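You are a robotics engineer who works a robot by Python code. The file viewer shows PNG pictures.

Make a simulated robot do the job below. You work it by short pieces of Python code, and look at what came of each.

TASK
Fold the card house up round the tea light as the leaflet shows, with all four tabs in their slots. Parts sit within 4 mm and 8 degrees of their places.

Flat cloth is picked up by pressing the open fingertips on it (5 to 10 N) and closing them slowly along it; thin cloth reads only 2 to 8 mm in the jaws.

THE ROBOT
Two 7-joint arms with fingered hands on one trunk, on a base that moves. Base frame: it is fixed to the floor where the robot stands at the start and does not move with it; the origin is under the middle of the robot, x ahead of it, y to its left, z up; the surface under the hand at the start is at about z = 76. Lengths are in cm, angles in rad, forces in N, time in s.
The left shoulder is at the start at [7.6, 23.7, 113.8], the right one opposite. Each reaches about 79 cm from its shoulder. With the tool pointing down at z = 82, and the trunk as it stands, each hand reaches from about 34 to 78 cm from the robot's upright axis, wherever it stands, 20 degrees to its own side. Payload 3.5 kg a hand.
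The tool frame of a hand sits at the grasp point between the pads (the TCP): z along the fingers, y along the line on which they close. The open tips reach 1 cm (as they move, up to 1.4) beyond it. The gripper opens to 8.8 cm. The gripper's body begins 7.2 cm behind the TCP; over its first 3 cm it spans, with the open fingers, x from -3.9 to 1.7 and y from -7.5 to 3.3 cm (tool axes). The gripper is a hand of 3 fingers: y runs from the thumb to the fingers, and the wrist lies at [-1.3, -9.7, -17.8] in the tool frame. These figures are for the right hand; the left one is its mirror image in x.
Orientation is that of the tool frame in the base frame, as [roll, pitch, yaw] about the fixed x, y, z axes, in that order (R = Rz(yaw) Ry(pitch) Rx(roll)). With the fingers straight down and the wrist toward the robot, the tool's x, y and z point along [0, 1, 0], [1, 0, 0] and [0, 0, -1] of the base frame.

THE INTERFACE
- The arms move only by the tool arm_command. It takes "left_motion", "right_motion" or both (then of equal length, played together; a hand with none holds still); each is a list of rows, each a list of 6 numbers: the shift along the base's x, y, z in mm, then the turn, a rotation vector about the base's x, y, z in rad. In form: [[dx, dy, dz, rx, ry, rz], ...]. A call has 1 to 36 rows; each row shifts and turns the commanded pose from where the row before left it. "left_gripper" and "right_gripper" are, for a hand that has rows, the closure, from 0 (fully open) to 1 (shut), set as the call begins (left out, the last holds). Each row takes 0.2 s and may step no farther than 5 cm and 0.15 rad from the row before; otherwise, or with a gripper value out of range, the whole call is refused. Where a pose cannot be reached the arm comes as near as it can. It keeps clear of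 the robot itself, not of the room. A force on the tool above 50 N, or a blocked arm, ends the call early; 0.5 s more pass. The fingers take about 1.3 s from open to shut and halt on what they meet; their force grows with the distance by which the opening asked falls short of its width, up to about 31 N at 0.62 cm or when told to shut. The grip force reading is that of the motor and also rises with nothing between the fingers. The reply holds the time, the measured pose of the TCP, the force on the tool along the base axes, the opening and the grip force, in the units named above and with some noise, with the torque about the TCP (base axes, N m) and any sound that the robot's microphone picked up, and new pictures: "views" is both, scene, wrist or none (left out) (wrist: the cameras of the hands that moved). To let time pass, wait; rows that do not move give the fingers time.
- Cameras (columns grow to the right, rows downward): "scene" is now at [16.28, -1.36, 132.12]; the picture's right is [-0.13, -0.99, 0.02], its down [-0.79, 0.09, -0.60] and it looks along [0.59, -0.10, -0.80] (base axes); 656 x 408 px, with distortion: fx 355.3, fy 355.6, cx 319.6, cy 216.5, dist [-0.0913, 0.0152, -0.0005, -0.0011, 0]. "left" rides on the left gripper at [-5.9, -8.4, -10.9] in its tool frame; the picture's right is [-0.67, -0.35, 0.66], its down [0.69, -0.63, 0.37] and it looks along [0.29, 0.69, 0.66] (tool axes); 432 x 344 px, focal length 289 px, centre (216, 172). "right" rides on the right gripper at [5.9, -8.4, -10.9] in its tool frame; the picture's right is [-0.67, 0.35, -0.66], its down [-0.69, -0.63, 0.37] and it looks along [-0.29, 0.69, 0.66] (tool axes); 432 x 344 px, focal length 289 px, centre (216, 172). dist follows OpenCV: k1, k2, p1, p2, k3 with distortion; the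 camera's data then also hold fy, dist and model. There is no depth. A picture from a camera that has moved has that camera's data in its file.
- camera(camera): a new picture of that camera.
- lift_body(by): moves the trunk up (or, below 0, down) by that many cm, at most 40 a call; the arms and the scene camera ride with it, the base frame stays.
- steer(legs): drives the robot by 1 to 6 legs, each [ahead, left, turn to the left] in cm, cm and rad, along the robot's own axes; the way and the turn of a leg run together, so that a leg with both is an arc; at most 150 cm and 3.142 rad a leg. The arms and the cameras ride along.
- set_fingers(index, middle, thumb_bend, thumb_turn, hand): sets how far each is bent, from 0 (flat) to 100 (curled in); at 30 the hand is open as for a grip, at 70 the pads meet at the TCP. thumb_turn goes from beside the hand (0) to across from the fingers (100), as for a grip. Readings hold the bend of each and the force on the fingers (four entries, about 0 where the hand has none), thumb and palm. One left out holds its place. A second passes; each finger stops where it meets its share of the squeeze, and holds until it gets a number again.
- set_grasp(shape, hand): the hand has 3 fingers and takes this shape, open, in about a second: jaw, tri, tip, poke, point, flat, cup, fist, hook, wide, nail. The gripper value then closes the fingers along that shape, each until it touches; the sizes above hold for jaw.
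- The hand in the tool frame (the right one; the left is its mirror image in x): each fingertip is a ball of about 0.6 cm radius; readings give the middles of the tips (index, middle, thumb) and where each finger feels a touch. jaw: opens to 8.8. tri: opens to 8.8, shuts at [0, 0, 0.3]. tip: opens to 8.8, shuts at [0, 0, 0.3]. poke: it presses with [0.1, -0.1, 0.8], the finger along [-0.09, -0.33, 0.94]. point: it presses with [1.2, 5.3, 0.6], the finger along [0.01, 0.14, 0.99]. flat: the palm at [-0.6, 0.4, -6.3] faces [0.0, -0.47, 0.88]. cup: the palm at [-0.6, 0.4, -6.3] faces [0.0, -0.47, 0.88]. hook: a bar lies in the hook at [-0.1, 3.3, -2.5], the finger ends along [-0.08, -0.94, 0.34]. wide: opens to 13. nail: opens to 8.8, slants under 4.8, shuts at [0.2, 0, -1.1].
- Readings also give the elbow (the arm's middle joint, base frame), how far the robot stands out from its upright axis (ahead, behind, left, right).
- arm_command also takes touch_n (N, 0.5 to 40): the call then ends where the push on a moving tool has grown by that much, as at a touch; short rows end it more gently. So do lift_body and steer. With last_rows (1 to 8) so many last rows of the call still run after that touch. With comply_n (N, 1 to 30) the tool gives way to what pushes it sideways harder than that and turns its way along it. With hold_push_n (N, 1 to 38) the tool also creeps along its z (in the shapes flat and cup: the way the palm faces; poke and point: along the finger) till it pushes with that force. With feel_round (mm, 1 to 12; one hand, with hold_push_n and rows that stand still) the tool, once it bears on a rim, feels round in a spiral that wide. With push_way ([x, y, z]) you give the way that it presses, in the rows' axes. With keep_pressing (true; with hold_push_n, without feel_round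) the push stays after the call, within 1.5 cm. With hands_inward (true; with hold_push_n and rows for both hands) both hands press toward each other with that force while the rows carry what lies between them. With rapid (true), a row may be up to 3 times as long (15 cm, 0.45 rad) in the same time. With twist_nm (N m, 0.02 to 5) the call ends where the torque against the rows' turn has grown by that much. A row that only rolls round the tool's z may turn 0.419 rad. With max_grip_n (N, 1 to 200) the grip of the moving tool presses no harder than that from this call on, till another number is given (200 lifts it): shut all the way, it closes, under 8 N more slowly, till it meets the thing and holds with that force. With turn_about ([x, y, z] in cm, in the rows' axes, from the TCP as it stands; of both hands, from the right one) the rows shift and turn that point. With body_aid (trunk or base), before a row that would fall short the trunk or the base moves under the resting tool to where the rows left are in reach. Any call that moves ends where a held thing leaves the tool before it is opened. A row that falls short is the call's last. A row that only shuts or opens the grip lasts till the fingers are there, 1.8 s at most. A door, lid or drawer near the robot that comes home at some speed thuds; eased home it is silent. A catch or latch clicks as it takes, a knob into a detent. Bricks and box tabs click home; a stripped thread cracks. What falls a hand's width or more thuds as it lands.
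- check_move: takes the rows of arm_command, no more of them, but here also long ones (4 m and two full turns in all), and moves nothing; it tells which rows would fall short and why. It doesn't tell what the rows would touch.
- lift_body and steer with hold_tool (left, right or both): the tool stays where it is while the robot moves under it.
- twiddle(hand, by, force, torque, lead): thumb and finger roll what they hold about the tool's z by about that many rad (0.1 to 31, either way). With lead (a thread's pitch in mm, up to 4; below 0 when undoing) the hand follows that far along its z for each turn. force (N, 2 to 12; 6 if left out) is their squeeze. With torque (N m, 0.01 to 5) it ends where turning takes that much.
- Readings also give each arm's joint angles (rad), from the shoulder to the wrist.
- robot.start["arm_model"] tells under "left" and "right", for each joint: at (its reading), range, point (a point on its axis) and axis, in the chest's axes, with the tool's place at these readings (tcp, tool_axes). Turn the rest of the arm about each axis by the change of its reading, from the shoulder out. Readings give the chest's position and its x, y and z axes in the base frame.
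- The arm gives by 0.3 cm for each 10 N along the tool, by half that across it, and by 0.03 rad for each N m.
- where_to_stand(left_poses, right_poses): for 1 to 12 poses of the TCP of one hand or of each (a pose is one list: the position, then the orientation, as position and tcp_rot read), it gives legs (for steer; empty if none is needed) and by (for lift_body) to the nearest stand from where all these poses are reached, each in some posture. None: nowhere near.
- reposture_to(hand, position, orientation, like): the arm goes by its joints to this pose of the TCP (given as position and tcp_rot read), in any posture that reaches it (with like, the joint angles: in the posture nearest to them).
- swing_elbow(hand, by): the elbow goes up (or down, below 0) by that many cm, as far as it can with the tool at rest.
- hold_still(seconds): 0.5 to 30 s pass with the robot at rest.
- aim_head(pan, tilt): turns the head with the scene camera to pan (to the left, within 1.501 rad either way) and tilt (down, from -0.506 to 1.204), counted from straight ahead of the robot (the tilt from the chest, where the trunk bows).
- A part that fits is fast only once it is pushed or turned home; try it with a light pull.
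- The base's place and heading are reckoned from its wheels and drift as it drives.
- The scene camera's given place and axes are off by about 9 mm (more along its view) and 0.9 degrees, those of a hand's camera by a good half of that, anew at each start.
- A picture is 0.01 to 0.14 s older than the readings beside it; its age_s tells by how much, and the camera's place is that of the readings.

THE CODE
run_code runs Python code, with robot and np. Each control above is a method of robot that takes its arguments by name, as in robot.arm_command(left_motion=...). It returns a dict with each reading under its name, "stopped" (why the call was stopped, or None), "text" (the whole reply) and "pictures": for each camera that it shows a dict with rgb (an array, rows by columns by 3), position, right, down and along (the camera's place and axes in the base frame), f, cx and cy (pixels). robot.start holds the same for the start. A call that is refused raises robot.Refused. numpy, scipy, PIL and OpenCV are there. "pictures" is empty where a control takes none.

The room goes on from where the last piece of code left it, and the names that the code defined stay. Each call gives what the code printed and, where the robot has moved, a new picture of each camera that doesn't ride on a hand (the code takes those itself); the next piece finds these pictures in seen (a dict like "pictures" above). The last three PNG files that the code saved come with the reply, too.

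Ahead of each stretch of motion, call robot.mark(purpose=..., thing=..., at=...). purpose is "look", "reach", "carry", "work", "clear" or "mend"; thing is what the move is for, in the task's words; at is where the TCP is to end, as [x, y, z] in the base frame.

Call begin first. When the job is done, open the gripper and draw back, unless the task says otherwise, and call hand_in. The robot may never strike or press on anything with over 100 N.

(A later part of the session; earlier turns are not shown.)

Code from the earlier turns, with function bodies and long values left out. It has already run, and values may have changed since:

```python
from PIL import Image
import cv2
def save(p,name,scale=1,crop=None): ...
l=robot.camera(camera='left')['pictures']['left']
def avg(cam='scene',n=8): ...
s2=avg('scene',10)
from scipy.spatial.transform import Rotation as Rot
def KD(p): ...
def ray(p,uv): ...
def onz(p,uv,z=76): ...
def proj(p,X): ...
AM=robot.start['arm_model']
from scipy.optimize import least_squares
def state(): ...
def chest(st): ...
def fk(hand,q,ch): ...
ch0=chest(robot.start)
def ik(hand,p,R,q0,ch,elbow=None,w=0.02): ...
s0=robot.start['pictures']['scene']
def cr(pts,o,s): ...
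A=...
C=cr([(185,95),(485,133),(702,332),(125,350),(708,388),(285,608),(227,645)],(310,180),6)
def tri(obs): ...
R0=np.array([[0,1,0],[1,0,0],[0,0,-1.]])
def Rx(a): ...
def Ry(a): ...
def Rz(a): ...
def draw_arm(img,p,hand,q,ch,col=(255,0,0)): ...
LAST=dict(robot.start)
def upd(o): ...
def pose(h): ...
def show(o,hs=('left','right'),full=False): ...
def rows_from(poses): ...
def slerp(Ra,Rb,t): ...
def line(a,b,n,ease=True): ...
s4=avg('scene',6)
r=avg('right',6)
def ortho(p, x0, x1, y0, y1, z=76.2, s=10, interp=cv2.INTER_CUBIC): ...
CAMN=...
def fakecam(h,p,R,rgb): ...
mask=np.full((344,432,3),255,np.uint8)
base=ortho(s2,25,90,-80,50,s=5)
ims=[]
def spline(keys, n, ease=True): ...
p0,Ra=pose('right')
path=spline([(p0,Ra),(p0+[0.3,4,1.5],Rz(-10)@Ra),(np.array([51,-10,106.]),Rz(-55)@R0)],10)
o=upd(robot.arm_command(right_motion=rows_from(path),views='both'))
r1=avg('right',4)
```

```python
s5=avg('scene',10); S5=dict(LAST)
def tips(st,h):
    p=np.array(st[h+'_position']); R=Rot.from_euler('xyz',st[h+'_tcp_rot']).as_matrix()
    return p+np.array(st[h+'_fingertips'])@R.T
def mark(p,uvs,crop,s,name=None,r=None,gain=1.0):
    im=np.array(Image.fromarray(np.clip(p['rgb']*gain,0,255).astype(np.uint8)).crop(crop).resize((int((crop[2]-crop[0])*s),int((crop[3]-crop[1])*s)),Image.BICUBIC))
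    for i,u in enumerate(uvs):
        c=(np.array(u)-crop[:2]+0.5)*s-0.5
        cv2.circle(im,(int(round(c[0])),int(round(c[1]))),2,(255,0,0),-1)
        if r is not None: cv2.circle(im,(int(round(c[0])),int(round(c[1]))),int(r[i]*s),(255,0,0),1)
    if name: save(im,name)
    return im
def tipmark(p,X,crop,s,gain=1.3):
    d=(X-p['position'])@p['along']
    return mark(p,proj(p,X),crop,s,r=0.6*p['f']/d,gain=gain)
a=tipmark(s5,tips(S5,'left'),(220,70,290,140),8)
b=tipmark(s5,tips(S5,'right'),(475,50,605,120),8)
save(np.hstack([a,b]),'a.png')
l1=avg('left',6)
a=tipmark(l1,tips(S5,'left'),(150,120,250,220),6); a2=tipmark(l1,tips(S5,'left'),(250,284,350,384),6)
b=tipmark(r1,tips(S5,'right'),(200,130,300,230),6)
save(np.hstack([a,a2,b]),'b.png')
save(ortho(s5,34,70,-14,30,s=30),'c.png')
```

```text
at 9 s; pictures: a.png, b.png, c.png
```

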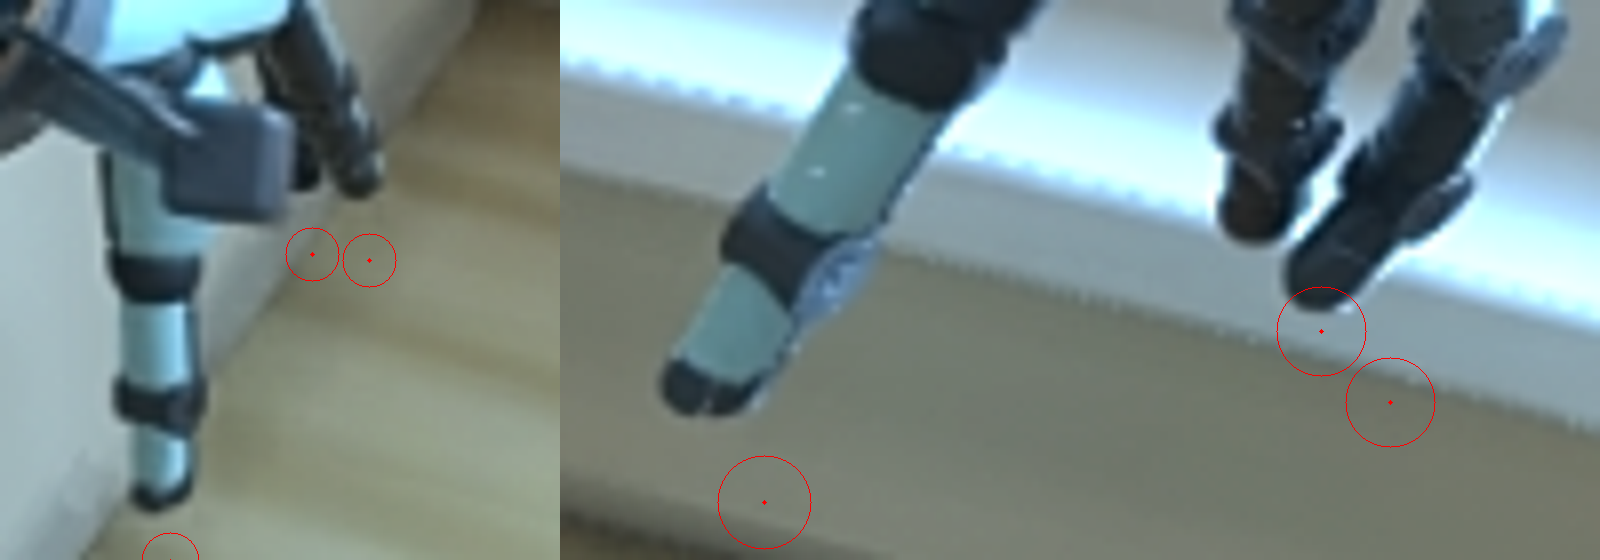

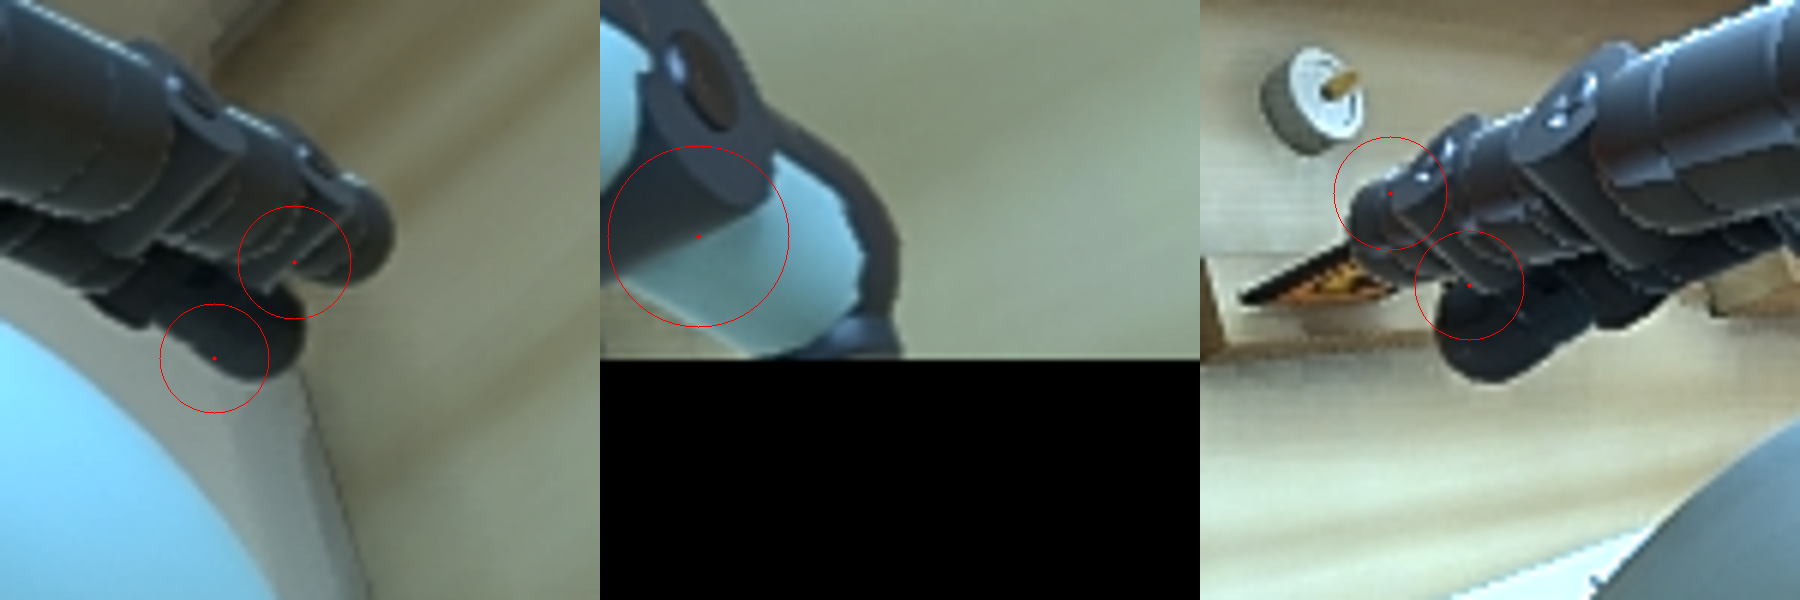

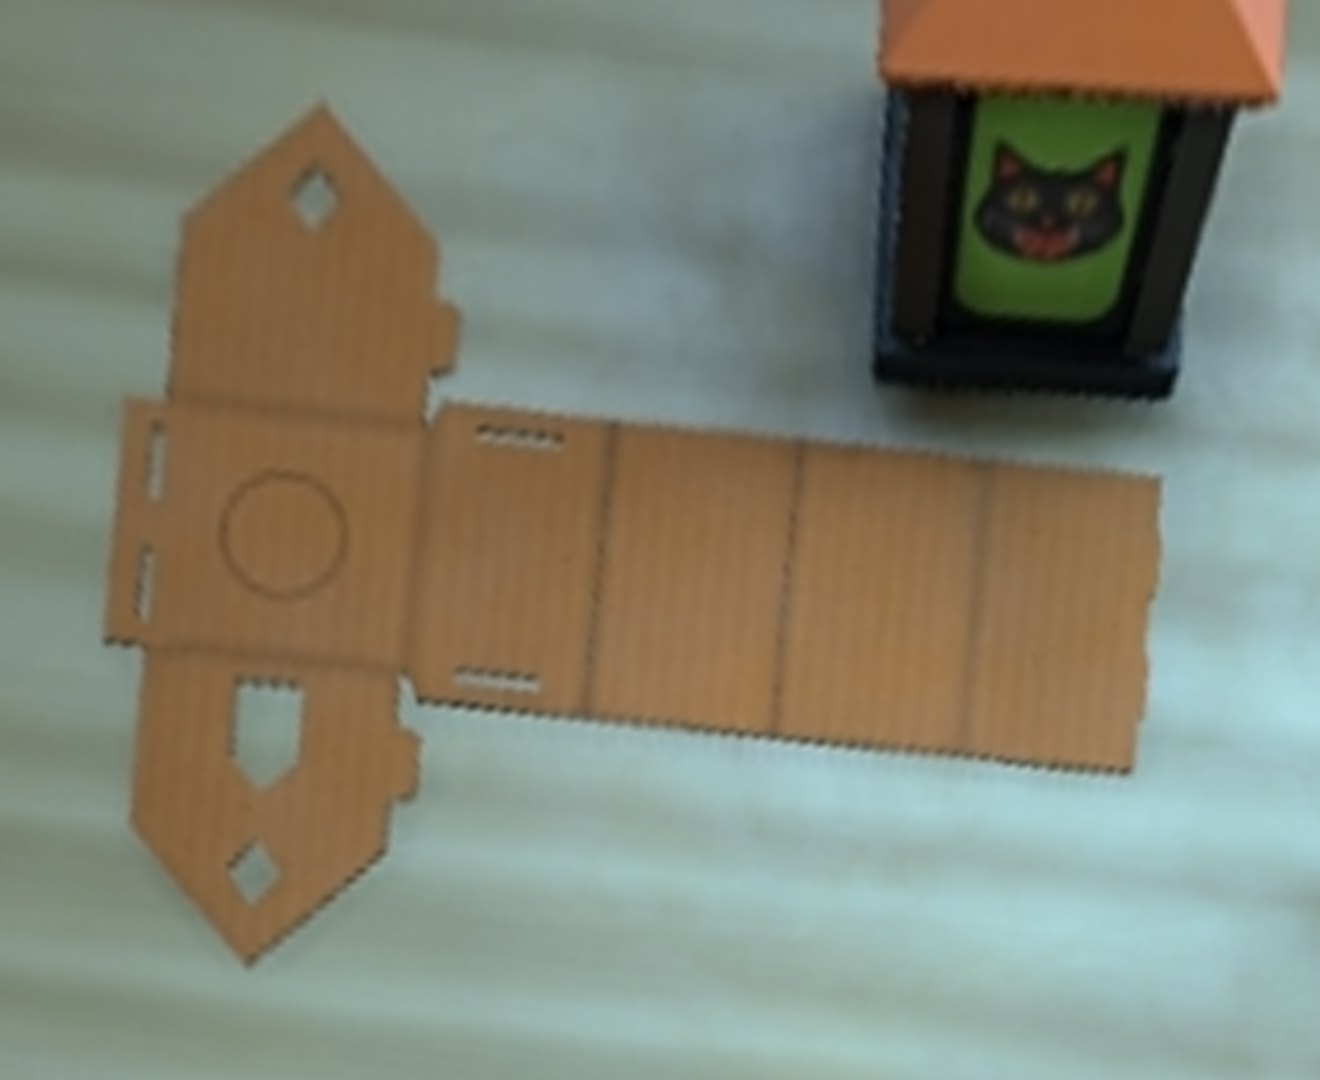

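```python
CAL={'scene':np.zeros(6),'left':np.zeros(6),'right':np.zeros(6)}
def fix(p,cam,c=None):
    c=CAL[cam] if c is None else c
    M=np.stack([p['right'],p['down'],p['along']],1)
    U,_,Vt=np.linalg.svd(M); M=U@Vt
    q=dict(p); q['position']=p['position']+M@c[:3]
    M=M@Rot.from_rotvec(c[3:]).as_matrix()
    q['right'],q['down'],q['along']=M.T
    return q
def fromortho(p,pts,x1,y1,s,z=76.2):
    pts=np.array(pts,float)
    return proj(p,np.c_[x1-(pts[:,1]+.5)/s,y1-(pts[:,0]+.5)/s,np.full(len(pts),z)])
names=['ft','feL','feR','hfL','hfR','flf','fln','hnL','hnR','neL','neR','nt','sf','sn','c1f','c1n','c2f','c2n','c3f','c3n','ef','en']
px=[(322,97),(183,217),(441,243),(167,402),(427,426),(125,396),(104,640),(145,646),(403,672),(130,824),(386,852),(248,967),(443,402),(417,700),(615,420),(588,714),(803,439),(774,734),(990,459),(962,753),(1162,476),(1132,771)]
def cardpts(g):
    W,H,T,D,S,FL,v0,v1,v2,v3,v4=g
    return dict(zip(names,np.array([(D+T,0),(D+H,W),(D+H,-W),(D,W),(D,-W),(D,FL),(-D,FL),(-D,W),(-D,-W),(-D-H,W),(-D-H,-W),(-D-T,0),(S,-v0),(-S,-v0),(S,-v1),(-S,-v1),(S,-v2),(-S,-v2),(S,-v3),(-S,-v3),(S,-v4),(-S,-v4)])))
OBS=[] # card observations (flat, at first place): pic, cam, name, uv, sigma
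for n,u in zip(names,fromortho(s5,px,70,30,30)): OBS.append((s5,'scene',n,u,0.6))
for n,u in zip(['ft','feR','sf','ef','en','c1f','c1n','c2f','c2n','c3f','c3n'],A): OBS.append((s0,'scene',n,u,1.2))
for n,u in zip(['ft','feR','sf','feL','hfR','hfL','flf'],C): OBS.append((l,'left',n,u,0.8))
for n,u in zip(['ft','feL','hfL','flf'],cr([(759,236),(733,362),(833,482),(798,501)],(0,0),2)): OBS.append((l1,'left',n,u,0.8))
OBS.append((r1,'right','ef',cr([(131,876)],(0,0),3)[0],0.8))
TOBS=[] # known 3D points: pic, cam, X, uv, sigma
for X,u in zip(tips(S5,'left'),cr([(356,172),(296,168),(160,482)],(220,70),8)): TOBS.append((s5,'scene',X,u,1.0))
for X,u in zip(tips(S5,'right'),cr([(691,207),(762,272),(148,372)],(475,50),8)): TOBS.append((s5,'scene',X,u,1.3))
for X,u in zip(tips(S5,'left'),cr([(342,232),(252,327)],(150,120),6)): TOBS.append((l1,'left',X,u,1.2))
for X,u in zip(tips(S5,'right'),cr([(202,232),(290,330)],(200,130),6)): TOBS.append((r1,'right',X,u,1.2))
# free points seen from several cameras (lantern roof corners, tray corners)
FOBS=[]
FOBS+=[(s5,'scene','Lfr',cr([(688,555)],(395,105),8)[0],.8),(s5,'scene','Lbr',cr([(742,184)],(395,105),8)[0],.8),(s5,'scene','Lbl',cr([(258,76)],(395,105),8)[0],.8),(s5,'scene','Lfl',cr([(163,425)],(395,105),8)[0],.8)]
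FOBS+=[(r,'right','Lfr',cr([(203,800)],(0,20),5)[0],.8),(r,'right','Lbr',cr([(600,506)],(0,20),5)[0],.8),(r,'right','Lbl',cr([(219,106)],(0,20),5)[0],.8)]
FOBS+=[(r1,'right','Lfr',cr([(229,765)],(0,0),3)[0],.8),(r1,'right','Lbr',cr([(165,451)],(0,0),3)[0],.8)]
FOBS+=[(s5,'scene','Bf',np.array([514,241.7]),1),(r,'right','Bf',cr([(129,594)],(0,0),2)[0],.8),(r1,'right','Bf',cr([(388,810)],(0,0),3)[0],.8)]
FN=['Lfr','Lbr','Lbl','Bf']; F0=np.array([[54,-10,88],[65,-10,88],[65,0,88],[50,-20,76.2]],float)
def card2w(uv,cp,z):
    c,s_=np.cos(cp[2]),np.sin(cp[2]); uv=np.array(uv,float).reshape(-1,2)
    return np.c_[cp[0]+c*uv[:,0]-s_*uv[:,1],cp[1]+s_*uv[:,0]+c*uv[:,1],np.full(len(uv),z)]
ZPRI=[76.2,0.5]
def res(x):
    cal={'scene':x[:6],'left':x[6:12],'right':x[12:18]}; cp=x[18:21]; z=x[21]; g=x[22:33]; Fp=dict(zip(FN,x[33:].reshape(-1,3)))
    P=cardpts(g); e=[]; cache={}
    def fx(p,c):
        if id(p) not in cache: cache[id(p)]=fix(p,c,cal[c])
        return cache[id(p)]
    for p,c,n,u,sg in OBS: e+=list((proj(fx(p,c),card2w(P[n],cp,z))[0]-u)/sg)
    for p,c,X,u,sg in TOBS: e+=list((proj(fx(p,c),X)[0]-u)/sg)
    for p,c,n,u,sg in FOBS:
        if n in Fp: e+=list((proj(fx(p,c),Fp[n])[0]-u)/sg)
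    e+=[(Fp['Bf'][2]-z)/0.2,(Fp['Lfr'][2]-Fp['Lbr'][2])/.05,(Fp['Lfr'][2]-Fp['Lbl'][2])/.05]
    e+=list(x[:6]/[.7,.7,1.,.012,.012,.012])+list(x[6:12]/[.4,.4,.5,.007,.007,.007])+list(x[12:18]/[.4,.4,.5,.007,.007,.007])+[(z-ZPRI[0])/ZPRI[1]]
    return np.array(e)
x0=np.r_[np.zeros(18),50,19,-0.1,76.2,4.3,6,10.3,4.1,4.9,5.7,4.9,10.6,16.9,23.2,29,F0.ravel()]
sol=least_squares(res,x0); x=sol.x
sd=np.sqrt(np.diag(np.linalg.inv(sol.jac.T@sol.jac)))
np.set_printoptions(precision=3)
print(sol.cost,len(sol.fun));print(x[:18].reshape(3,6));print(x[18:22],sd[18:22]);print(x[22:33]);print(x[33:].reshape(-1,3))
print(np.round(sol.fun,1))
```

```text
17.839422551793778 154
[[-0.111  0.926 -1.029 -0.021  0.004  0.014]
 [-0.418  0.251 -0.124 -0.001 -0.001 -0.006]
 [-0.071 -0.497  0.632 -0.004 -0.004  0.002]]
[49.339 19.382 -0.11  76.515] [0.118 0.082 0.002 0.164]
[ 4.249  5.922 10.18   3.964  4.805  5.599  4.785 10.447 16.637 22.855 28.524]
[[ 53.197 -10.194  87.572]
 [ 63.856 -10.885  87.572]
 [ 64.553  -0.267  87.577]
 [ 49.412 -20.057  76.483]]
[ 0.2  0.7 -0.3  0.4 -0.2  0.4 -0.2 -0.1 -0.9  0.2 -0.1  0.4 -0.1  0.2  0.1 -0.2 -0.2 -0.3 -0.5  0.4 -0.1 -0.1 -0.8  0.2 -0.1  0.3 -0.1 -0.5 -0.2  0.2 -0.4
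  0.3 -0.3  0.1 -0.   0.   0.1 -0.  -0.2 -0.1 -0.1  0.   0.1 -0.3  1.  -0.2  0.8 -0.2  1.2 -0.1  0.1 -0.5 -0.1 -0.9  0.6 -0.4  0.2  0.   0.2 -0.4  0.3 -0.2
  0.  -0.4  0.1 -0.4  0.2 -0.4  0.2 -0.3 -0.2  0.   0.1  0.7 -0.2 -0.   0.1  0.8 -0.3 -0.3  0.5 -0.  -0.3 -0.3  0.2 -0.4 -0.1 -0.3 -0.1 -0.4 -0.2  0.5  0.2
  0.4  0.4 -0.8  0.9 -0.1  0.5  0.2  0.6  0.5 -0.8  0.5  0.4  0.6  0.6  0.2 -0.3 -0.5  0.1  0.1 -0.1 -0.2 -0.6 -0.5 -0.3 -0.3 -0.2  0.2  0.   0.5  0.4 -0.2
  0.1 -0.1  1.2 -0.2  0.3 -0.2 -0.7  0.9 -0.2 -0.  -0.1 -0.2  1.3 -1.  -1.7  0.3  1.1 -1.   0.6 -0.2 -0.2 -0.1 -0.9 -0.2 -1.2  1.3 -0.5 -0.5  0.3  0.6]
at 9 s; pictures: none, as the robot has not moved
```

```python
CAL['scene'],CAL['left'],CAL['right']=x[:6].copy(),x[6:12].copy(),x[12:18].copy()
CP=x[18:21].copy(); ZC=x[21]; G=x[22:33].copy()
f2=fix(s2,'scene'); f5=fix(s5,'scene'); f0=fix(s0,'scene')
foot=onz(f2,[[291,314],[451,209]],76.4); print('foot',foot,np.linalg.norm(foot[0]-foot[1]))
for z in (100,101,102,103,104):
    t=onz(f2,[[231,137],[444,62]],z); print(z,t.round(1).tolist(),np.linalg.norm(t[0]-t[1]),np.linalg.norm(t[0]-foot[0]),(t[0]-foot[0])@(foot[1]-foot[0])/42)
print('wall',onz(f5,[[282,69],[205,172]],76.3),'front',onz(f5,[[200,269],[530,402]],76.3),'back',onz(f5,[[282,69],[590,146]],76.3))
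fr1=fix(r1,'right'); fl=fix(l,'left')
print('sill corner',tri([(f5,np.array([322.,36])),(fl,np.array([207.,112]))]),tri([(f5,np.array([323.,26])),(fl,np.array([189.,80]))]))
print('knob',tri([(f5,cr([(521,141)],(395,105),8)[0]),(fix(r,'right'),cr([(278,283)],(0,20),5)[0])]))
print('tea',onz(fr1,cr([(462,205)],(175,125),10),78.3),onz(fr1,cr([(412,232)],(175,125),10),76.3))
```

```text
foot [[ 30.105 -19.474  76.4  ]
 [ 27.975 -60.582  76.4  ]] 41.16302346482444
100 [[47.9, -21.7, 100.0], [45.2, -66.3, 100.0]] 44.628019187581586 29.637803185561406 1.2953267369933967
101 [[46.8, -21.2, 101.0], [44.2, -64.4, 101.0]] 43.257083858753994 29.797143874882508 0.8430064715988576
102 [[45.8, -20.7, 102.0], [43.2, -62.5, 102.0]] 41.8861485299264 30.035539358228082 0.390686206204322
103 [[44.7, -20.2, 103.0], [42.3, -60.6, 103.0]] 40.51521320109882 30.351126865138532 -0.061634059190220594
104 [[43.6, -19.6, 104.0], [41.3, -58.7, 104.0]] 39.14427787227122 30.74152916548956 -0.5139543245847598
wall [[85.296 35.989 76.3  ]
 [50.174 40.301 76.3  ]] front [[ 30.428  31.643  76.3  ]
 [ 23.836 -22.982  76.3  ]] back [[ 85.296  35.989  76.3  ]
 [ 76.91  -36.024  76.3  ]]
sill corner (array([78.723, 22.805, 90.974]), [array([ 0.3, -0.7]), array([0.6, 0.9])]) (array([ 64.341,  18.366, 102.85 ]), [array([-2.3, -7.8]), array([14.,  5.])])
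knob (array([58.782, -5.285, 92.118]), [array([0., 0.]), array([ 0. , -0.1])])
tea [[ 66.363 -47.131  78.3  ]] [[ 66.602 -47.606  76.3  ]]
at 9 s; pictures: none, as the robot has not moved
```

```python
def boxd(P,c,Rm,h):
    q=np.abs((P-c)@Rm)-h
    return np.linalg.norm(np.maximum(q,0),axis=1)+np.minimum(q.max(1),0)
a_=np.array([30.1,-19.5,76.4]);b_=np.array([28,-60.6,76.4]);c_=np.array([45.2,-20.4,102.5])
e1=(b_-a_)/np.linalg.norm(b_-a_);e2=c_-a_;e2-=e1*(e2@e1);L2=np.linalg.norm(e2);e2/=L2
RT=Rz(-6.8)
OB={'leaflet':((a_+b_)/2+e2*L2/2,np.c_[e1,e2,np.cross(e1,e2)],np.array([20.8,L2/2,0.3])),
    'lantern':(np.array([58.8,-5.3,82.3]),Rz(-3.6),np.array([5.4,5.4,6])),
    'knob':(np.array([58.8,-5.3,90]),Rz(-3.6),np.array([2,2,2.3])),
    'wall':(np.array([50.2,40.3,100])+RT@[0,10,0],RT,np.array([200,10,200])),
    'back':(np.array([85.3,36,100])+RT@[10,0,0],RT,np.array([10,200,200])),
    'sill':(np.array([78.7,22.8,92.5])+RT@[5,-65,0],RT,np.array([5,65,1.8])),
    'table':(np.array([30.4,31.6,74.8])+RT@[28,-60,0],RT,np.array([28,70,1.5]))}
def balls(hand,q,ch):
    tcp,R,pts=fk(hand,q,ch); m=1 if hand=='right' else -1
    tcp=tcp+np.array([0.45,-0.1,-0.4])
    out=[]
    for nm,a,b,r in [('upper',pts[1],pts[3],6.2),('fore',pts[3],pts[5],5.0),('hand',pts[5],tcp+R@[-1*m,-2.5,-8.5],3.8),('cam',tcp+R@[5.9*m,-8.4,-10.9],tcp+R@[5.9*m,-8.4,-10.9],2.2)]:
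        for t in np.linspace(0,1,8): out.append((nm,a+(b-a)*t,r))
    return out
def clear(hand,q,ch,ob=None):
    B=balls(hand,q,ch); P=np.array([b[1] for b in B]); r_=np.array([b[2] for b in B]); res={}
    for k,o_ in (ob or OB).items():
        d=boxd(P,*o_)-r_; i=d.argmin(); res[k]=(round(float(d[i]),1),B[i][0])
    return {k:v for k,v in res.items() if v[0]<8}
def cw(u,v,h=0): return card2w([u,v],CP,ZC+h)[0]
YAW=np.degrees(CP[2])
def ori(yaw,pitch=0,roll=0):
    # yaw: heading of tool y; pitch>0: fingers swing forward (wrist lower); roll>0: top of hand leans to its right
    return Rz(yaw)@Rx(roll)@Ry(-pitch)@R0
ch=chest(LAST)
qR=np.array(LAST['right_joint angles'])
ims=[]
for yaw,pit in [(55,10),(40,10)]:
    R=ori(yaw,pit); tcp=cw(0,-8,0.6)-R@[1.2,5.3,0.0]
    for el in ([35,-20,125],[35,-25,105],[25,-15,90]):
        q,e=ik('right',tcp,R,qR,ch,elbow=np.array(el,float))
        print(yaw,pit,tcp.round(1),q.round(2),round(e,2),fk('right',q,ch)[2][3].round(1),clear('right',q,ch))
        ims.append(draw_arm(s5['rgb'].copy(),f5,'right',q,ch))
save(np.vstack([np.hstack(ims[:3]),np.hstack(ims[3:])]),'a.png',0.8)
```

```text
55 10 [46.4  6.5 76.2] [ 1.28  0.56 -1.56  1.67 -2.84  0.68 -2.35] 0.09 [ 34.9 -30.6 102.9] {'leaflet': (-0.5, 'fore'), 'lantern': (4.7, 'hand'), 'table': (3.7, 'hand')}
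55 10 [46.4  6.5 76.2] [ 1.25  0.56 -1.53  1.68 -2.84  0.69 -2.39] 0.02 [ 34.6 -30.8 102.3] {'leaflet': (-0.5, 'fore'), 'lantern': (4.8, 'hand'), 'table': (3.6, 'hand')}
55 10 [46.4  6.5 76.2] [ 0.91  0.46 -1.09  1.67 -2.82  0.93 -2.98] 0.01 [ 29.  -31.   93.8] {'leaflet': (-0.2, 'fore'), 'lantern': (4.8, 'hand'), 'table': (3.6, 'hand')}
40 10 [45.2  7.2 76.2] [ 1.52  0.46 -1.78  1.67 -2.84  0.84 -1.93] 2.72 [ 37.4 -25.7 108.4] {'leaflet': (2.0, 'fore'), 'lantern': (5.7, 'hand'), 'table': (4.4, 'hand')}
40 10 [45.2  7.2 76.2] [ 1.5   0.46 -1.76  1.67 -2.84  0.85 -1.96] 2.72 [ 37.3 -26.  108. ] {'leaflet': (1.9, 'fore'), 'lantern': (5.7, 'hand'), 'table': (4.4, 'hand')}
40 10 [45.2  7.2 76.2] [ 1.5   0.46 -1.75  1.67 -2.84  0.85 -1.97] 2.72 [ 37.3 -26.1 107.8] {'leaflet': (1.8, 'fore'), 'lantern': (5.7, 'hand'), 'table': (4.4, 'hand')}
at 9 s; pictures: a.png
```

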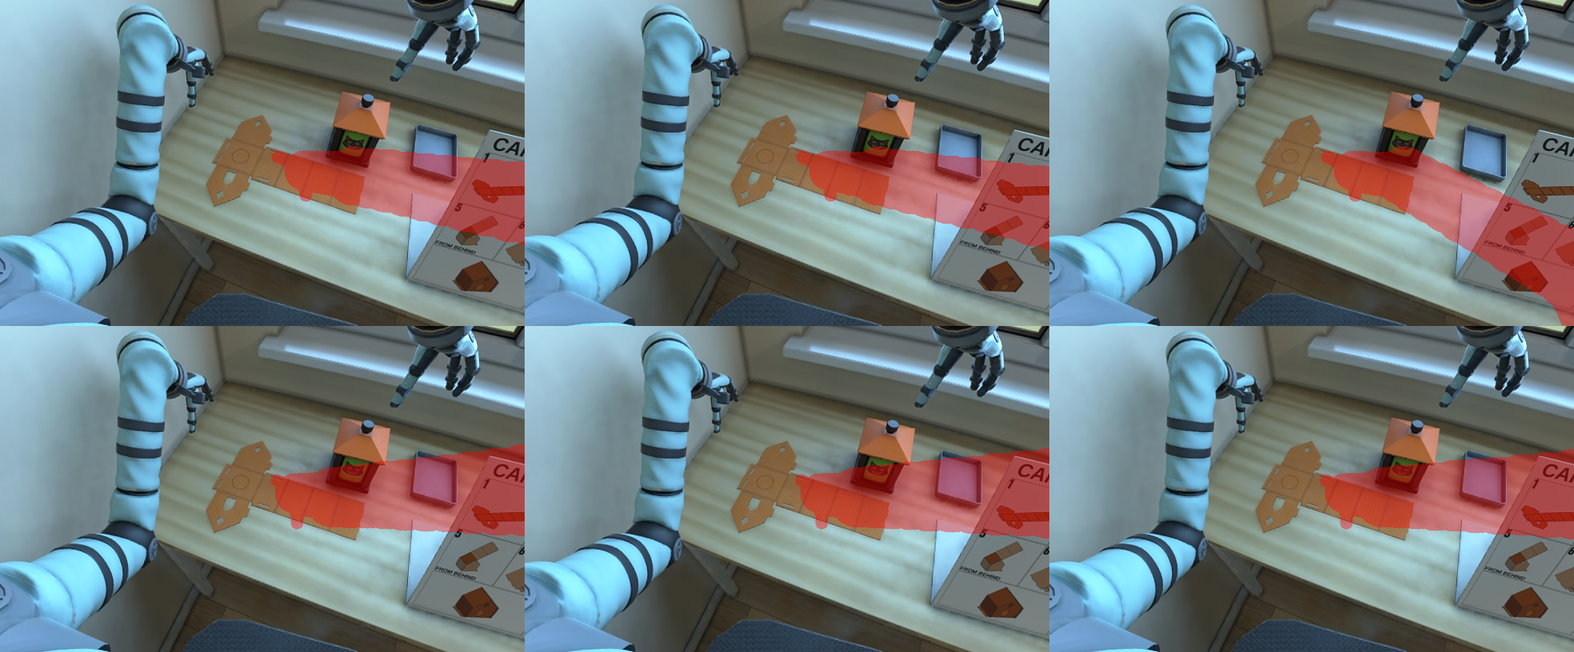

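```python
def margin(hand,q):
    rg=np.array(AM[hand]['range']); return float(np.minimum(q-rg[:,0],rg[:,1]-q).min())
def allik(hand,p,R,ch,n=40,seed=0):
    rng=np.random.default_rng(seed); rg=np.array(AM[hand]['range']); out=[]
    for i in range(n):
        q0=rng.uniform(rg[:,0],rg[:,1]); q0[3]=1.6
        q,e=ik(hand,np.array(p,float)-[0.45,-0.1,-0.4],R,q0,ch)
        if e<0.1 and not any(np.abs(q-o_).max()<0.25 for o_ in out): out.append(q)
    return sorted(out,key=lambda q:(np.sign(q[5]),fk(hand,q,ch)[2][3][2]))
def shifted(ch,dx=0,dy=0,dz=0,yaw=0):
    return Rz(yaw)@ch[0]+np.array([dx,dy,dz]),Rz(yaw)@ch[1]
for dz in (0,12):
    c2=shifted(ch,dz=dz)
    R=ori(50,5); tcp=cw(0,-8,0.6)-R@[1.2,5.3,0.0]
    print('dz',dz)
    for q in allik('right',tcp,R,c2,50):
        if margin('right',q)>0.1: print(q.round(2),round(margin('right',q),2),fk('right',q,c2)[2][3].round(1),clear('right',q,c2))
```

```text
dz 0
[ 0.61  0.14 -0.68  1.69  0.77 -1.4   0.45] 0.54 [ 21.7 -24.2  86.9] {'leaflet': (3.5, 'fore'), 'lantern': (5.8, 'hand'), 'table': (4.6, 'upper')}
[ 0.81  0.34 -0.94  1.7   0.83 -1.24  0.71] 0.74 [ 27.  -28.4  91. ] {'leaflet': (1.2, 'fore'), 'lantern': (5.8, 'hand'), 'table': (4.8, 'hand')}
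[ 1.09  0.49 -1.28  1.71  0.83 -1.03  1.01] 0.8 [ 32.5 -30.3  98.1] {'leaflet': (0.2, 'fore'), 'lantern': (5.8, 'hand'), 'table': (4.8, 'hand')}
[ 1.4   0.53 -1.64  1.71  0.74 -0.82  1.35] 0.8 [ 36.3 -28.7 105.7] {'leaflet': (0.9, 'fore'), 'lantern': (5.8, 'hand'), 'table': (4.8, 'hand')}
[ 1.82  0.37 -2.16  1.7   0.38 -0.59  2.11] 0.41 [ 38.1 -21.  116. ] {'leaflet': (5.1, 'fore'), 'lantern': (5.8, 'hand'), 'table': (4.8, 'hand')}
[ 1.98  0.23 -2.36  1.7   0.13 -0.56  2.58] 0.2 [ 37.1 -16.1 119.2] {'lantern': (5.8, 'hand'), 'table': (4.8, 'hand')}
dz 12
[ 0.54  0.09 -0.73  1.33  0.61 -0.93  0.19] 0.5 [ 19.5 -23.1  97.7] {'leaflet': (7.0, 'fore'), 'lantern': (5.8, 'hand'), 'table': (4.8, 'hand')}
[ 0.89  0.33 -1.28  1.34  0.6  -0.72  0.78] 0.73 [ 28.1 -27.2 103.8] {'leaflet': (4.4, 'fore'), 'lantern': (5.8, 'hand'), 'table': (4.8, 'hand')}
[ 1.15  0.35 -1.67  1.34  0.47 -0.6   1.27] 0.76 [ 32.9 -26.  109.5] {'leaflet': (4.0, 'fore'), 'lantern': (5.8, 'hand'), 'table': (4.8, 'hand')}
[ 1.45  0.25 -2.11  1.34  0.18 -0.52  2.  ] 0.46 [ 36.1 -20.9 115.9] {'leaflet': (5.9, 'fore'), 'lantern': (5.8, 'hand'), 'table': (4.8, 'hand')}
[ 1.56  0.16 -2.29  1.33  0.04 -0.52  2.36] 0.27 [ 36.5 -17.9 118.1] {'leaflet': (7.4, 'fore'), 'lantern': (5.8, 'hand'), 'table': (4.8, 'hand')}
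at 9 s; pictures: none, as the robot has not moved
```

```python
c2=shifted(ch,dz=10)
OFF=np.array([0.45,-0.1,-0.4])
R=ori(50,5); tcp=cw(0,-8,0.6+5)-R@[1.2,5.3,0.0]
qg,e=ik('right',tcp-OFF,R,np.array([.7,.2,-.9,1.4,.6,-.9,.4]),c2,elbow=np.array([22,-22,97.]))
print(tcp,qg,e,fk('right',qg,c2)[2][3])
for t in np.linspace(0,1,11):
    q=qR+(qg-qR)*t; p_,R_,pts=fk('right',q,c2); print(round(t,1),p_.round(1),R_[:,2].round(2),pts[3].round(1),clear('right',q,c2))
def track(hand,poses,q,ch,verbose=True):
    for p_,R_ in poses:
        q,e=ik(hand,np.array(p_)-OFF,R_,q,ch)
        if verbose: print(np.round(p_,1),q.round(2),round(e,2),'m',round(margin(hand,q),2),fk(hand,q,ch)[2][3].round(1),clear(hand,q,ch))
    return q
qL=np.array(LAST['left_joint angles'])
q=track('left',[(np.array([58,25,90.]),ori(YAW,-5)),(cw(13,0,1),ori(YAW,-10)),(cw(2,0,9),ori(YAW,-10)),(cw(-6,0,9),ori(YAW,0)),(cw(-13,0,1),ori(YAW,10)),(cw(0,0,9),ori(YAW,0))],qL,c2)
```

```text
[45.985  6.615 81.653] [ 0.57   0.132 -0.707  1.564  0.69  -1.208  0.346] 0.001523601853202954 [ 20.407 -24.127  96.182]
0.0 [ 50.5  -9.7 116.7] [-0. -0. -1.] [ 34.4 -29.2 138.6] {}
0.1 [ 47.5  -2.6 110.3] [-0.22  0.27 -0.94] [ 36.3 -28.6 134.2] {}
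0.2 [ 42.8   5.4 107.1] [-0.41  0.58 -0.71] [ 37.4 -28.1 129.5] {}
0.3 [ 38.8  12.8 107.9] [-0.46  0.83 -0.32] [ 37.9 -27.6 124.5] {}
0.4 [ 38.   18.4 111.6] [-0.27  0.96  0.11] [ 37.5 -27.3 119.6] {}
0.5 [ 41.4  20.9 115.1] [0.12 0.91 0.39] [ 36.3 -26.9 114.7] {}
0.6 [ 47.7  20.3 115.3] [0.58 0.72 0.38] [ 34.3 -26.5 110. ] {'leaflet': (6.4, 'upper')}
0.7 [ 53.8  17.1 110.4] [0.88 0.46 0.06] [ 31.7 -26.1 105.7] {'leaflet': (5.9, 'fore')}
0.8 [ 56.2  13.  101.2] [ 0.88  0.23 -0.42] [ 28.4 -25.6 101.9] {'leaflet': (6.1, 'fore')}
0.9 [53.2  9.3 90.7] [ 0.56  0.1  -0.82] [ 24.6 -24.9  98.7] {'leaflet': (6.6, 'fore'), 'lantern': (7.4, 'hand')}
1.0 [45.5  6.7 82.1] [ 0.06  0.07 -1.  ] [ 20.4 -24.1  96.2] {'leaflet': (7.3, 'fore'), 'lantern': (5.9, 'hand')}
[58. 25. 90.] [ 0.62  0.25  0.07  1.59  0.81 -1.8   0.57] 0.0 m 0.66 [23.1 29.7 98.3] {'wall': (7.5, 'upper')}
[62.3 18.  77.5] [ 0.81  0.17 -0.12  0.92  0.55 -1.25  0.47] 0.0 m 0.57 [ 27.6  25.4 101.1] {'table': (6.2, 'hand')}
[51.3 19.2 85.5] [ 0.46  0.07  0.    1.75  0.67 -1.89  0.64] 0.0 m 0.47 [18. 25. 95.] {}
[43.4 20.  85.5] [ 0.11  0.11 -0.1   2.12  0.58 -1.69  0.59] 0.0 m 0.39 [ 7.2 27.2 92.9] {}
[36.4 20.8 77.5] [-0.26  0.21 -0.23  2.08  0.25 -0.95  0.42] 0.0 m 0.43 [-4.4 29.9 95. ] {'table': (5.4, 'hand')}
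[49.3 19.4 85.5] [ 0.29  0.09 -0.06  1.92  0.57 -1.66  0.56] 0.0 m 0.49 [12.9 26.2 93.5] {}
at 9 s; pictures: none, as the robot has not moved
```

```python
pR,RR=pose('right')
for mid,Rm in [([46,9,97],ori(70,20)),([46,9,97],ori(60,20)),([47,8,100],ori(55,15))]:
    print('---',mid)
    path=line((pR+[0,0,10],RR),(np.array(mid,float),Rm),20)
    q=track('right',path[:-1],qR,c2,False); q=track('right',path[-1:],q,c2)
    for t in np.linspace(0,1,6):
        qq=q+(qg-q)*t; p_,R_,pts=fk('right',qq,c2); print(round(t,1),p_.round(1),R_[:,2].round(2),pts[3].round(1),clear('right',qq,c2))
```

```text
--- [46, 9, 97]
[46.  9. 97.] [ 1.43  0.68 -1.49  1.83 -2.5   0.45 -2.57] 0.0 m 0.36 [ 36.1 -32.7 118.7] {}
0.0 [45.5  9.1 97.4] [ 0.12  0.32 -0.94] [ 36.1 -32.7 118.7] {}
0.2 [ 39.5  16.5 104.8] [-0.5   0.8  -0.33] [ 34.9 -31.1 113.1] {'leaflet': (6.5, 'fore')}
0.4 [ 45.6  16.8 112.8] [-0.1   0.79  0.6 ] [ 32.6 -29.5 107.9] {'leaflet': (5.6, 'fore')}
0.6 [ 55.8  10.9 108.4] [0.8  0.26 0.55] [ 29.2 -27.9 103.1] {'leaflet': (5.8, 'fore')}
0.8 [56.5  5.9 93.6] [ 0.9  -0.12 -0.42] [ 25.1 -26.1  99.2] {'leaflet': (6.5, 'fore'), 'lantern': (7.3, 'hand')}
1.0 [45.5  6.7 82.1] [ 0.06  0.07 -1.  ] [ 20.4 -24.1  96.2] {'leaflet': (7.3, 'fore'), 'lantern': (5.9, 'hand')}
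--- [46, 9, 97]
[46.  9. 97.] [ 1.16  0.61 -1.2   1.9  -2.77  0.84 -2.69] 0.0 m 0.09 [ 33.5 -32.9 111.3] {'leaflet': (7.2, 'fore')}
0.0 [45.5  9.1 97.4] [ 0.17  0.3  -0.94] [ 33.5 -32.9 111.3] {'leaflet': (7.2, 'fore')}
0.2 [ 38.5  16.1 104.3] [-0.49  0.8  -0.35] [ 31.8 -31.3 107.5] {'leaflet': (6.3, 'fore')}
0.4 [ 44.   15.9 113.2] [-0.14  0.77  0.62] [ 29.6 -29.6 104. ] {'leaflet': (6.0, 'fore')}
0.6 [ 55.1   9.9 109.5] [0.78 0.25 0.58] [ 26.9 -27.9 100.9] {'leaflet': (6.2, 'fore')}
0.8 [56.7  5.4 94.2] [ 0.9  -0.1  -0.41] [ 23.8 -26.1  98.2] {'leaflet': (6.7, 'fore'), 'lantern': (7.3, 'hand'), 'knob': (7.8, 'hand')}
1.0 [45.5  6.7 82.1] [ 0.06  0.07 -1.  ] [ 20.4 -24.1  96.2] {'leaflet': (7.3, 'fore'), 'lantern': (5.9, 'hand')}
--- [47, 8, 100]
[ 47.   8. 100.] [ 1.63  0.69 -1.59  1.93 -2.74  0.75 -2.16] 0.0 m 0.12 [ 37.1 -31.2 124.3] {}
0.0 [ 46.5   8.1 100.4] [ 0.15  0.21 -0.97] [ 37.1 -31.2 124.3] {}
0.2 [ 36.7  16.7 104.3] [-0.57  0.7  -0.43] [ 36.6 -29.9 117.4] {}
0.4 [ 40.3  19.6 113.9] [-0.23  0.8   0.55] [ 34.4 -28.6 110.8] {'leaflet': (6.8, 'upper')}
0.6 [ 52.5  14.6 112.1] [0.73 0.36 0.58] [ 30.9 -27.3 104.9] {'leaflet': (6.6, 'fore')}
0.8 [56.4  8.1 96.5] [ 0.92 -0.05 -0.4 ] [ 26.1 -25.8  99.9] {'leaflet': (6.8, 'fore')}
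1.0 [45.5  6.7 82.1] [ 0.06  0.07 -1.  ] [ 20.4 -24.1  96.2] {'leaflet': (7.3, 'fore'), 'lantern': (5.9, 'hand')}
at 9 s; pictures: none, as the robot has not moved
```

```python
qL2,e=ik('left',pose('left')[0]-OFF,R0,qL,c2); BL=balls('left',qL2,c2); PL=np.array([b[1] for b in BL]); rL=np.array([b[2] for b in BL])
def evalflip(qa,qb):
    pa=fk('right',qa,c2)[0];pb=fk('right',qb,c2)[0];dev=0;dl=99;zl=999;mc=99
    for t in np.linspace(0,1,21):
        q=qa+(qb-qa)*t;p_=fk('right',q,c2)[0]
        s_=np.clip((p_-pa)@(pb-pa)/((pb-pa)@(pb-pa)),0,1);dev=max(dev,np.linalg.norm(p_-pa-s_*(pb-pa)))
        dl=min(dl,(np.linalg.norm(PL-p_,axis=1)-rL).min()-5.5);zl=min(zl,p_[2])
        c_=clear('right',q,c2); mc=min([mc]+[v[0] for v in c_.values()])
    return round(dev,1),round(dl,1),round(zl,1),mc
outs=[]
for p_ in ([46,7,88],[46,7,96],[46,7,104],[44,12,98],[48,2,100]):
  for yaw,pit in [(50,5),(50,30),(30,20),(70,20)]:
    for el in ([22,-22,99.],[33,-25,115.]):
        q,e=ik('right',np.array(p_)-OFF,ori(yaw,pit),qg,c2,elbow=np.array(el))
        outs.append((evalflip(qR,q),p_,yaw,pit,el,q.round(2)))
for o_ in sorted(outs,key=lambda a:a[0][0])[:14]: print(o_)
```

```text
((np.float64(6.7), np.float64(7.2), np.float64(88.4), 5.5), [46, 7, 88], 50, 30, [33, -25, 115.0], array([ 1.46,  0.55, -1.94,  1.81, -0.25, -0.91,  2.33]))
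((np.float64(7.1), np.float64(7.7), np.float64(88.4), 3.3), [46, 7, 88], 70, 20, [33, -25, 115.0], array([ 1.42,  0.62, -1.76,  1.68,  0.01, -0.24,  1.52]))
((np.float64(10.3), np.float64(4.6), np.float64(96.4), 99), [46, 7, 96], 50, 30, [33, -25, 115.0], array([ 1.39,  0.7 , -1.63,  2.01,  0.07, -0.87,  1.87]))
((np.float64(11.5), np.float64(1.7), np.float64(98.4), 99), [44, 12, 98], 50, 30, [33, -25, 115.0], array([ 1.35,  0.56, -1.51,  2.  ,  0.25, -1.02,  1.74]))
((np.float64(13.0), np.float64(8.7), np.float64(100.4), 99), [48, 2, 100], 50, 30, [33, -25, 115.0], array([ 1.29,  0.9 , -1.42,  2.09,  0.25, -0.72,  1.55]))
((np.float64(15.1), np.float64(0.6), np.float64(88.4), 7.6), [46, 7, 88], 30, 20, [33, -25, 115.0], array([ 1.39,  0.46, -1.76,  1.84,  0.38, -1.31,  2.17]))
((np.float64(15.3), np.float64(7.4), np.float64(104.4), 99), [46, 7, 104], 50, 30, [33, -25, 115.0], array([ 1.22,  0.73, -1.2 ,  2.13,  0.54, -0.99,  1.36]))
((np.float64(16.4), np.float64(1.5), np.float64(98.4), 99), [44, 12, 98], 70, 20, [33, -25, 115.0], array([ 1.3 ,  0.58, -1.3 ,  1.85,  0.94, -0.69,  0.73]))
((np.float64(16.9), np.float64(5.0), np.float64(96.4), 6.4), [46, 7, 96], 70, 20, [33, -25, 115.0], array([ 1.29,  0.72, -1.37,  1.85,  0.99, -0.51,  0.58]))
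((np.float64(17.5), np.float64(0.5), np.float64(88.4), 6.4), [46, 7, 88], 50, 5, [33, -25, 115.0], array([ 1.37,  0.53, -1.57,  1.74,  0.8 , -0.88,  1.28]))
((np.float64(17.9), np.float64(-0.0), np.float64(98.4), 7.8), [44, 12, 98], 30, 20, [33, -25, 115.0], array([ 1.35,  0.38, -1.4 ,  1.96,  0.68, -1.61,  1.94]))
((np.float64(18.0), np.float64(2.2), np.float64(96.4), 99), [46, 7, 96], 30, 20, [33, -25, 115.0], array([ 1.34,  0.55, -1.48,  2.01,  0.59, -1.45,  1.93]))
((np.float64(20.6), np.float64(6.8), np.float64(100.4), 99), [48, 2, 100], 30, 20, [33, -25, 115.0], array([ 1.25,  0.72, -1.27,  2.12,  0.68, -1.4 ,  1.71]))
((np.float64(20.7), np.float64(6.1), np.float64(104.4), 99), [46, 7, 104], 30, 20, [33, -25, 115.0], array([ 1.27,  0.53, -1.15,  2.11,  0.83, -1.66,  1.73]))
at 9 s; pictures: none, as the robot has not moved
```

```python
robot.mark(purpose='reach',thing='card house, to hold it down',at=[46,7,89])
o=upd(robot.lift_body(by=12,hold_tool='left')); show(o); print(o['chest position'],o['chest axes'])
o=upd(robot.set_grasp(shape='point',hand='right')); print(o['right_fingertips'],o['right_bend'])
ch=chest(LAST); c2=ch
qR=np.array(LAST['right_joint angles']); qL=np.array(LAST['left_joint angles'])
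print(fk('right',qR,ch)[0],fk('left',qL,ch)[0])
BL=balls('left',qL,c2); PL=np.array([b[1] for b in BL]); rL=np.array([b[2] for b in BL])
for pit in (15,22,30):
  for el in ([33,-25,115.],[28,-27,108.]):
    q,e=ik('right',np.array([46,6.5,88])-OFF,ori(52,pit),qg,c2,elbow=np.array(el))
    print(pit,el,q.round(2),fk('right',q,ch)[2][3].round(1),evalflip(qR,q))
```

```text
t 11.4 stopped None
left pos [55.77, 29.1, 90.1] rot [3.138, 0.0, 1.573] F [-0.4, -0.2, 0.1] open 8.8 grip 0.1 ff [0.0, 0.0, 0.0, 0.1, 0.0, 0.1] elbow [18.0, 31.34, 100.84] q [0.463, 0.278, 0.068, 1.513, 0.681, -1.527, 0.503]
right pos [51.0, -9.94, 118.05] rot [3.139, 0.001, 0.61] F [0.2, 0.2, -0.6] open 8.79 grip 0.0 ff [0.0, 0.1, 0.1, 0.0, 0.0, 0.0] elbow [28.94, -25.4, 145.61] q [2.197, 0.637, -1.944, 1.573, -2.016, 1.819, -1.55]
[-1.39, 0.04, 125.72] [[0.999, 0.0, -0.0437], [0.0, 1.0, -0.0007], [0.0437, 0.0007, 0.999]]
[[1.1, 5.42, -0.14], [-0.73, -0.58, -4.51], [1.57, 2.75, -2.39]] [28.0, 98.0, 98.0, 56.0]
[ 50.704  -9.906 118.389] [55.607 29.157 90.408]
15 [33, -25, 115.0] [ 1.26  0.5  -1.71  1.59  0.32 -0.56  1.52] [ 32.3 -29.4 117.5] (np.float64(10.0), np.float64(4.7), np.float64(88.4), 7.4)
15 [28, -27, 108.0] [ 0.88  0.46 -1.23  1.59  0.65 -0.72  0.8 ] [ 26.9 -31.2 108.3] (np.float64(18.0), np.float64(1.3), np.float64(88.4), 7.1)
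22 [33, -25, 115.0] [ 1.29  0.5  -1.83  1.61 -0.12 -0.58  1.99] [ 32.5 -29.4 118.1] (np.float64(5.8), np.float64(7.8), np.float64(88.4), 7.0)
22 [28, -27, 108.0] [ 0.89  0.5  -1.32  1.61  0.34 -0.56  1.04] [ 26.9 -32.3 108.8] (np.float64(14.5), np.float64(2.0), np.float64(88.4), 6.5)
30 [33, -25, 115.0] [ 1.31  0.48 -1.95  1.6  -0.47 -0.72  2.44] [ 32.7 -28.7 118.3] (np.float64(3.2), np.float64(10.2), np.float64(88.4), 6.4)
30 [28, -27, 108.0] [ 0.92  0.53 -1.44  1.6  -0.21 -0.46  1.57] [ 27.2 -33.  109.5] (np.float64(9.0), np.float64(5.3), np.float64(88.4), 5.8)
at 13 s; pictures: scene
```

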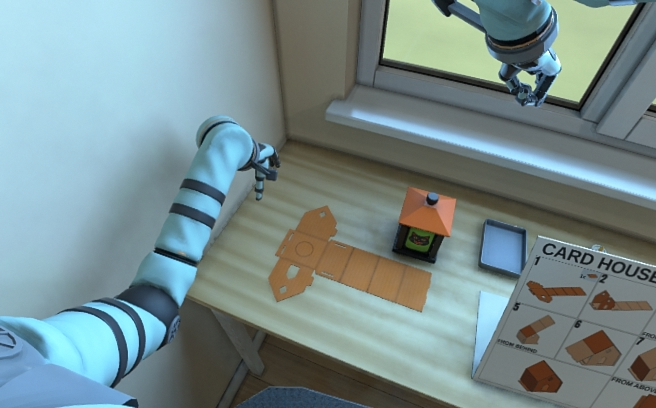

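```python
OFF=np.array([0.25,-0.05,-0.3])
def eul(R): return [float(a) for a in Rot.from_matrix(R).as_euler('xyz')]
Rg=ori(52,22); pg=np.array([45.5,6,87.])
q,e=ik('right',pg-OFF,Rg,qg,ch,elbow=np.array([31,-27,114.])); print(q,evalflip(qR,q))
s6=avg('scene',6); S6=dict(LAST)
o=upd(robot.reposture_to(hand='right',position=list(pg),orientation=eul(Rg),like=[float(a) for a in q])); show(o)
robot.mark(purpose='reach',thing='far gable of the card house',at=[62,18,78])
o=upd(robot.set_grasp(shape='nail',hand='left')); print(o['left_fingertips'],o['left_bend'],o['left_opening'])
r2=avg('right',4); l2=avg('left',4); s7=avg('scene',6); S7=dict(LAST)
save(r2,'a.png',2.5); save(l2,'b.png',2.5)
```

```text
[ 1.191  0.52  -1.745  1.596 -0.101 -0.55   1.849] (np.float64(6.9), np.float64(7.5), np.float64(87.3), 6.3)
t 16.1 stopped None
left pos [55.85, 29.07, 90.21] rot [3.138, 0.0, 1.573] F [-0.1, -0.7, 0.3] open 8.8 grip 0.1 ff [0.1, 0.0, 0.0, 0.0, 0.0, 0.1] elbow [18.0, 31.34, 100.84] q [0.463, 0.278, 0.068, 1.513, 0.681, -1.527, 0.503]
right pos [45.53, 5.91, 87.08] rot [2.759, 0.0, 2.474] F [-0.1, 0.1, 0.5] open 8.07 grip 0.1 ff [0.1, 0.0, 0.1, 0.1, 0.1, 0.1] elbow [31.09, -30.71, 115.43] q [1.178, 0.52, -1.733, 1.588, -0.096, -0.548, 1.827]
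[[0.01, 4.81, 0.25], [0.82, -0.33, -3.64], [-0.01, -4.92, 0.08]] [31.0, 91.0, 30.0, 97.0] 8.59
at 17 s; pictures: scene, a.png, b.png
```

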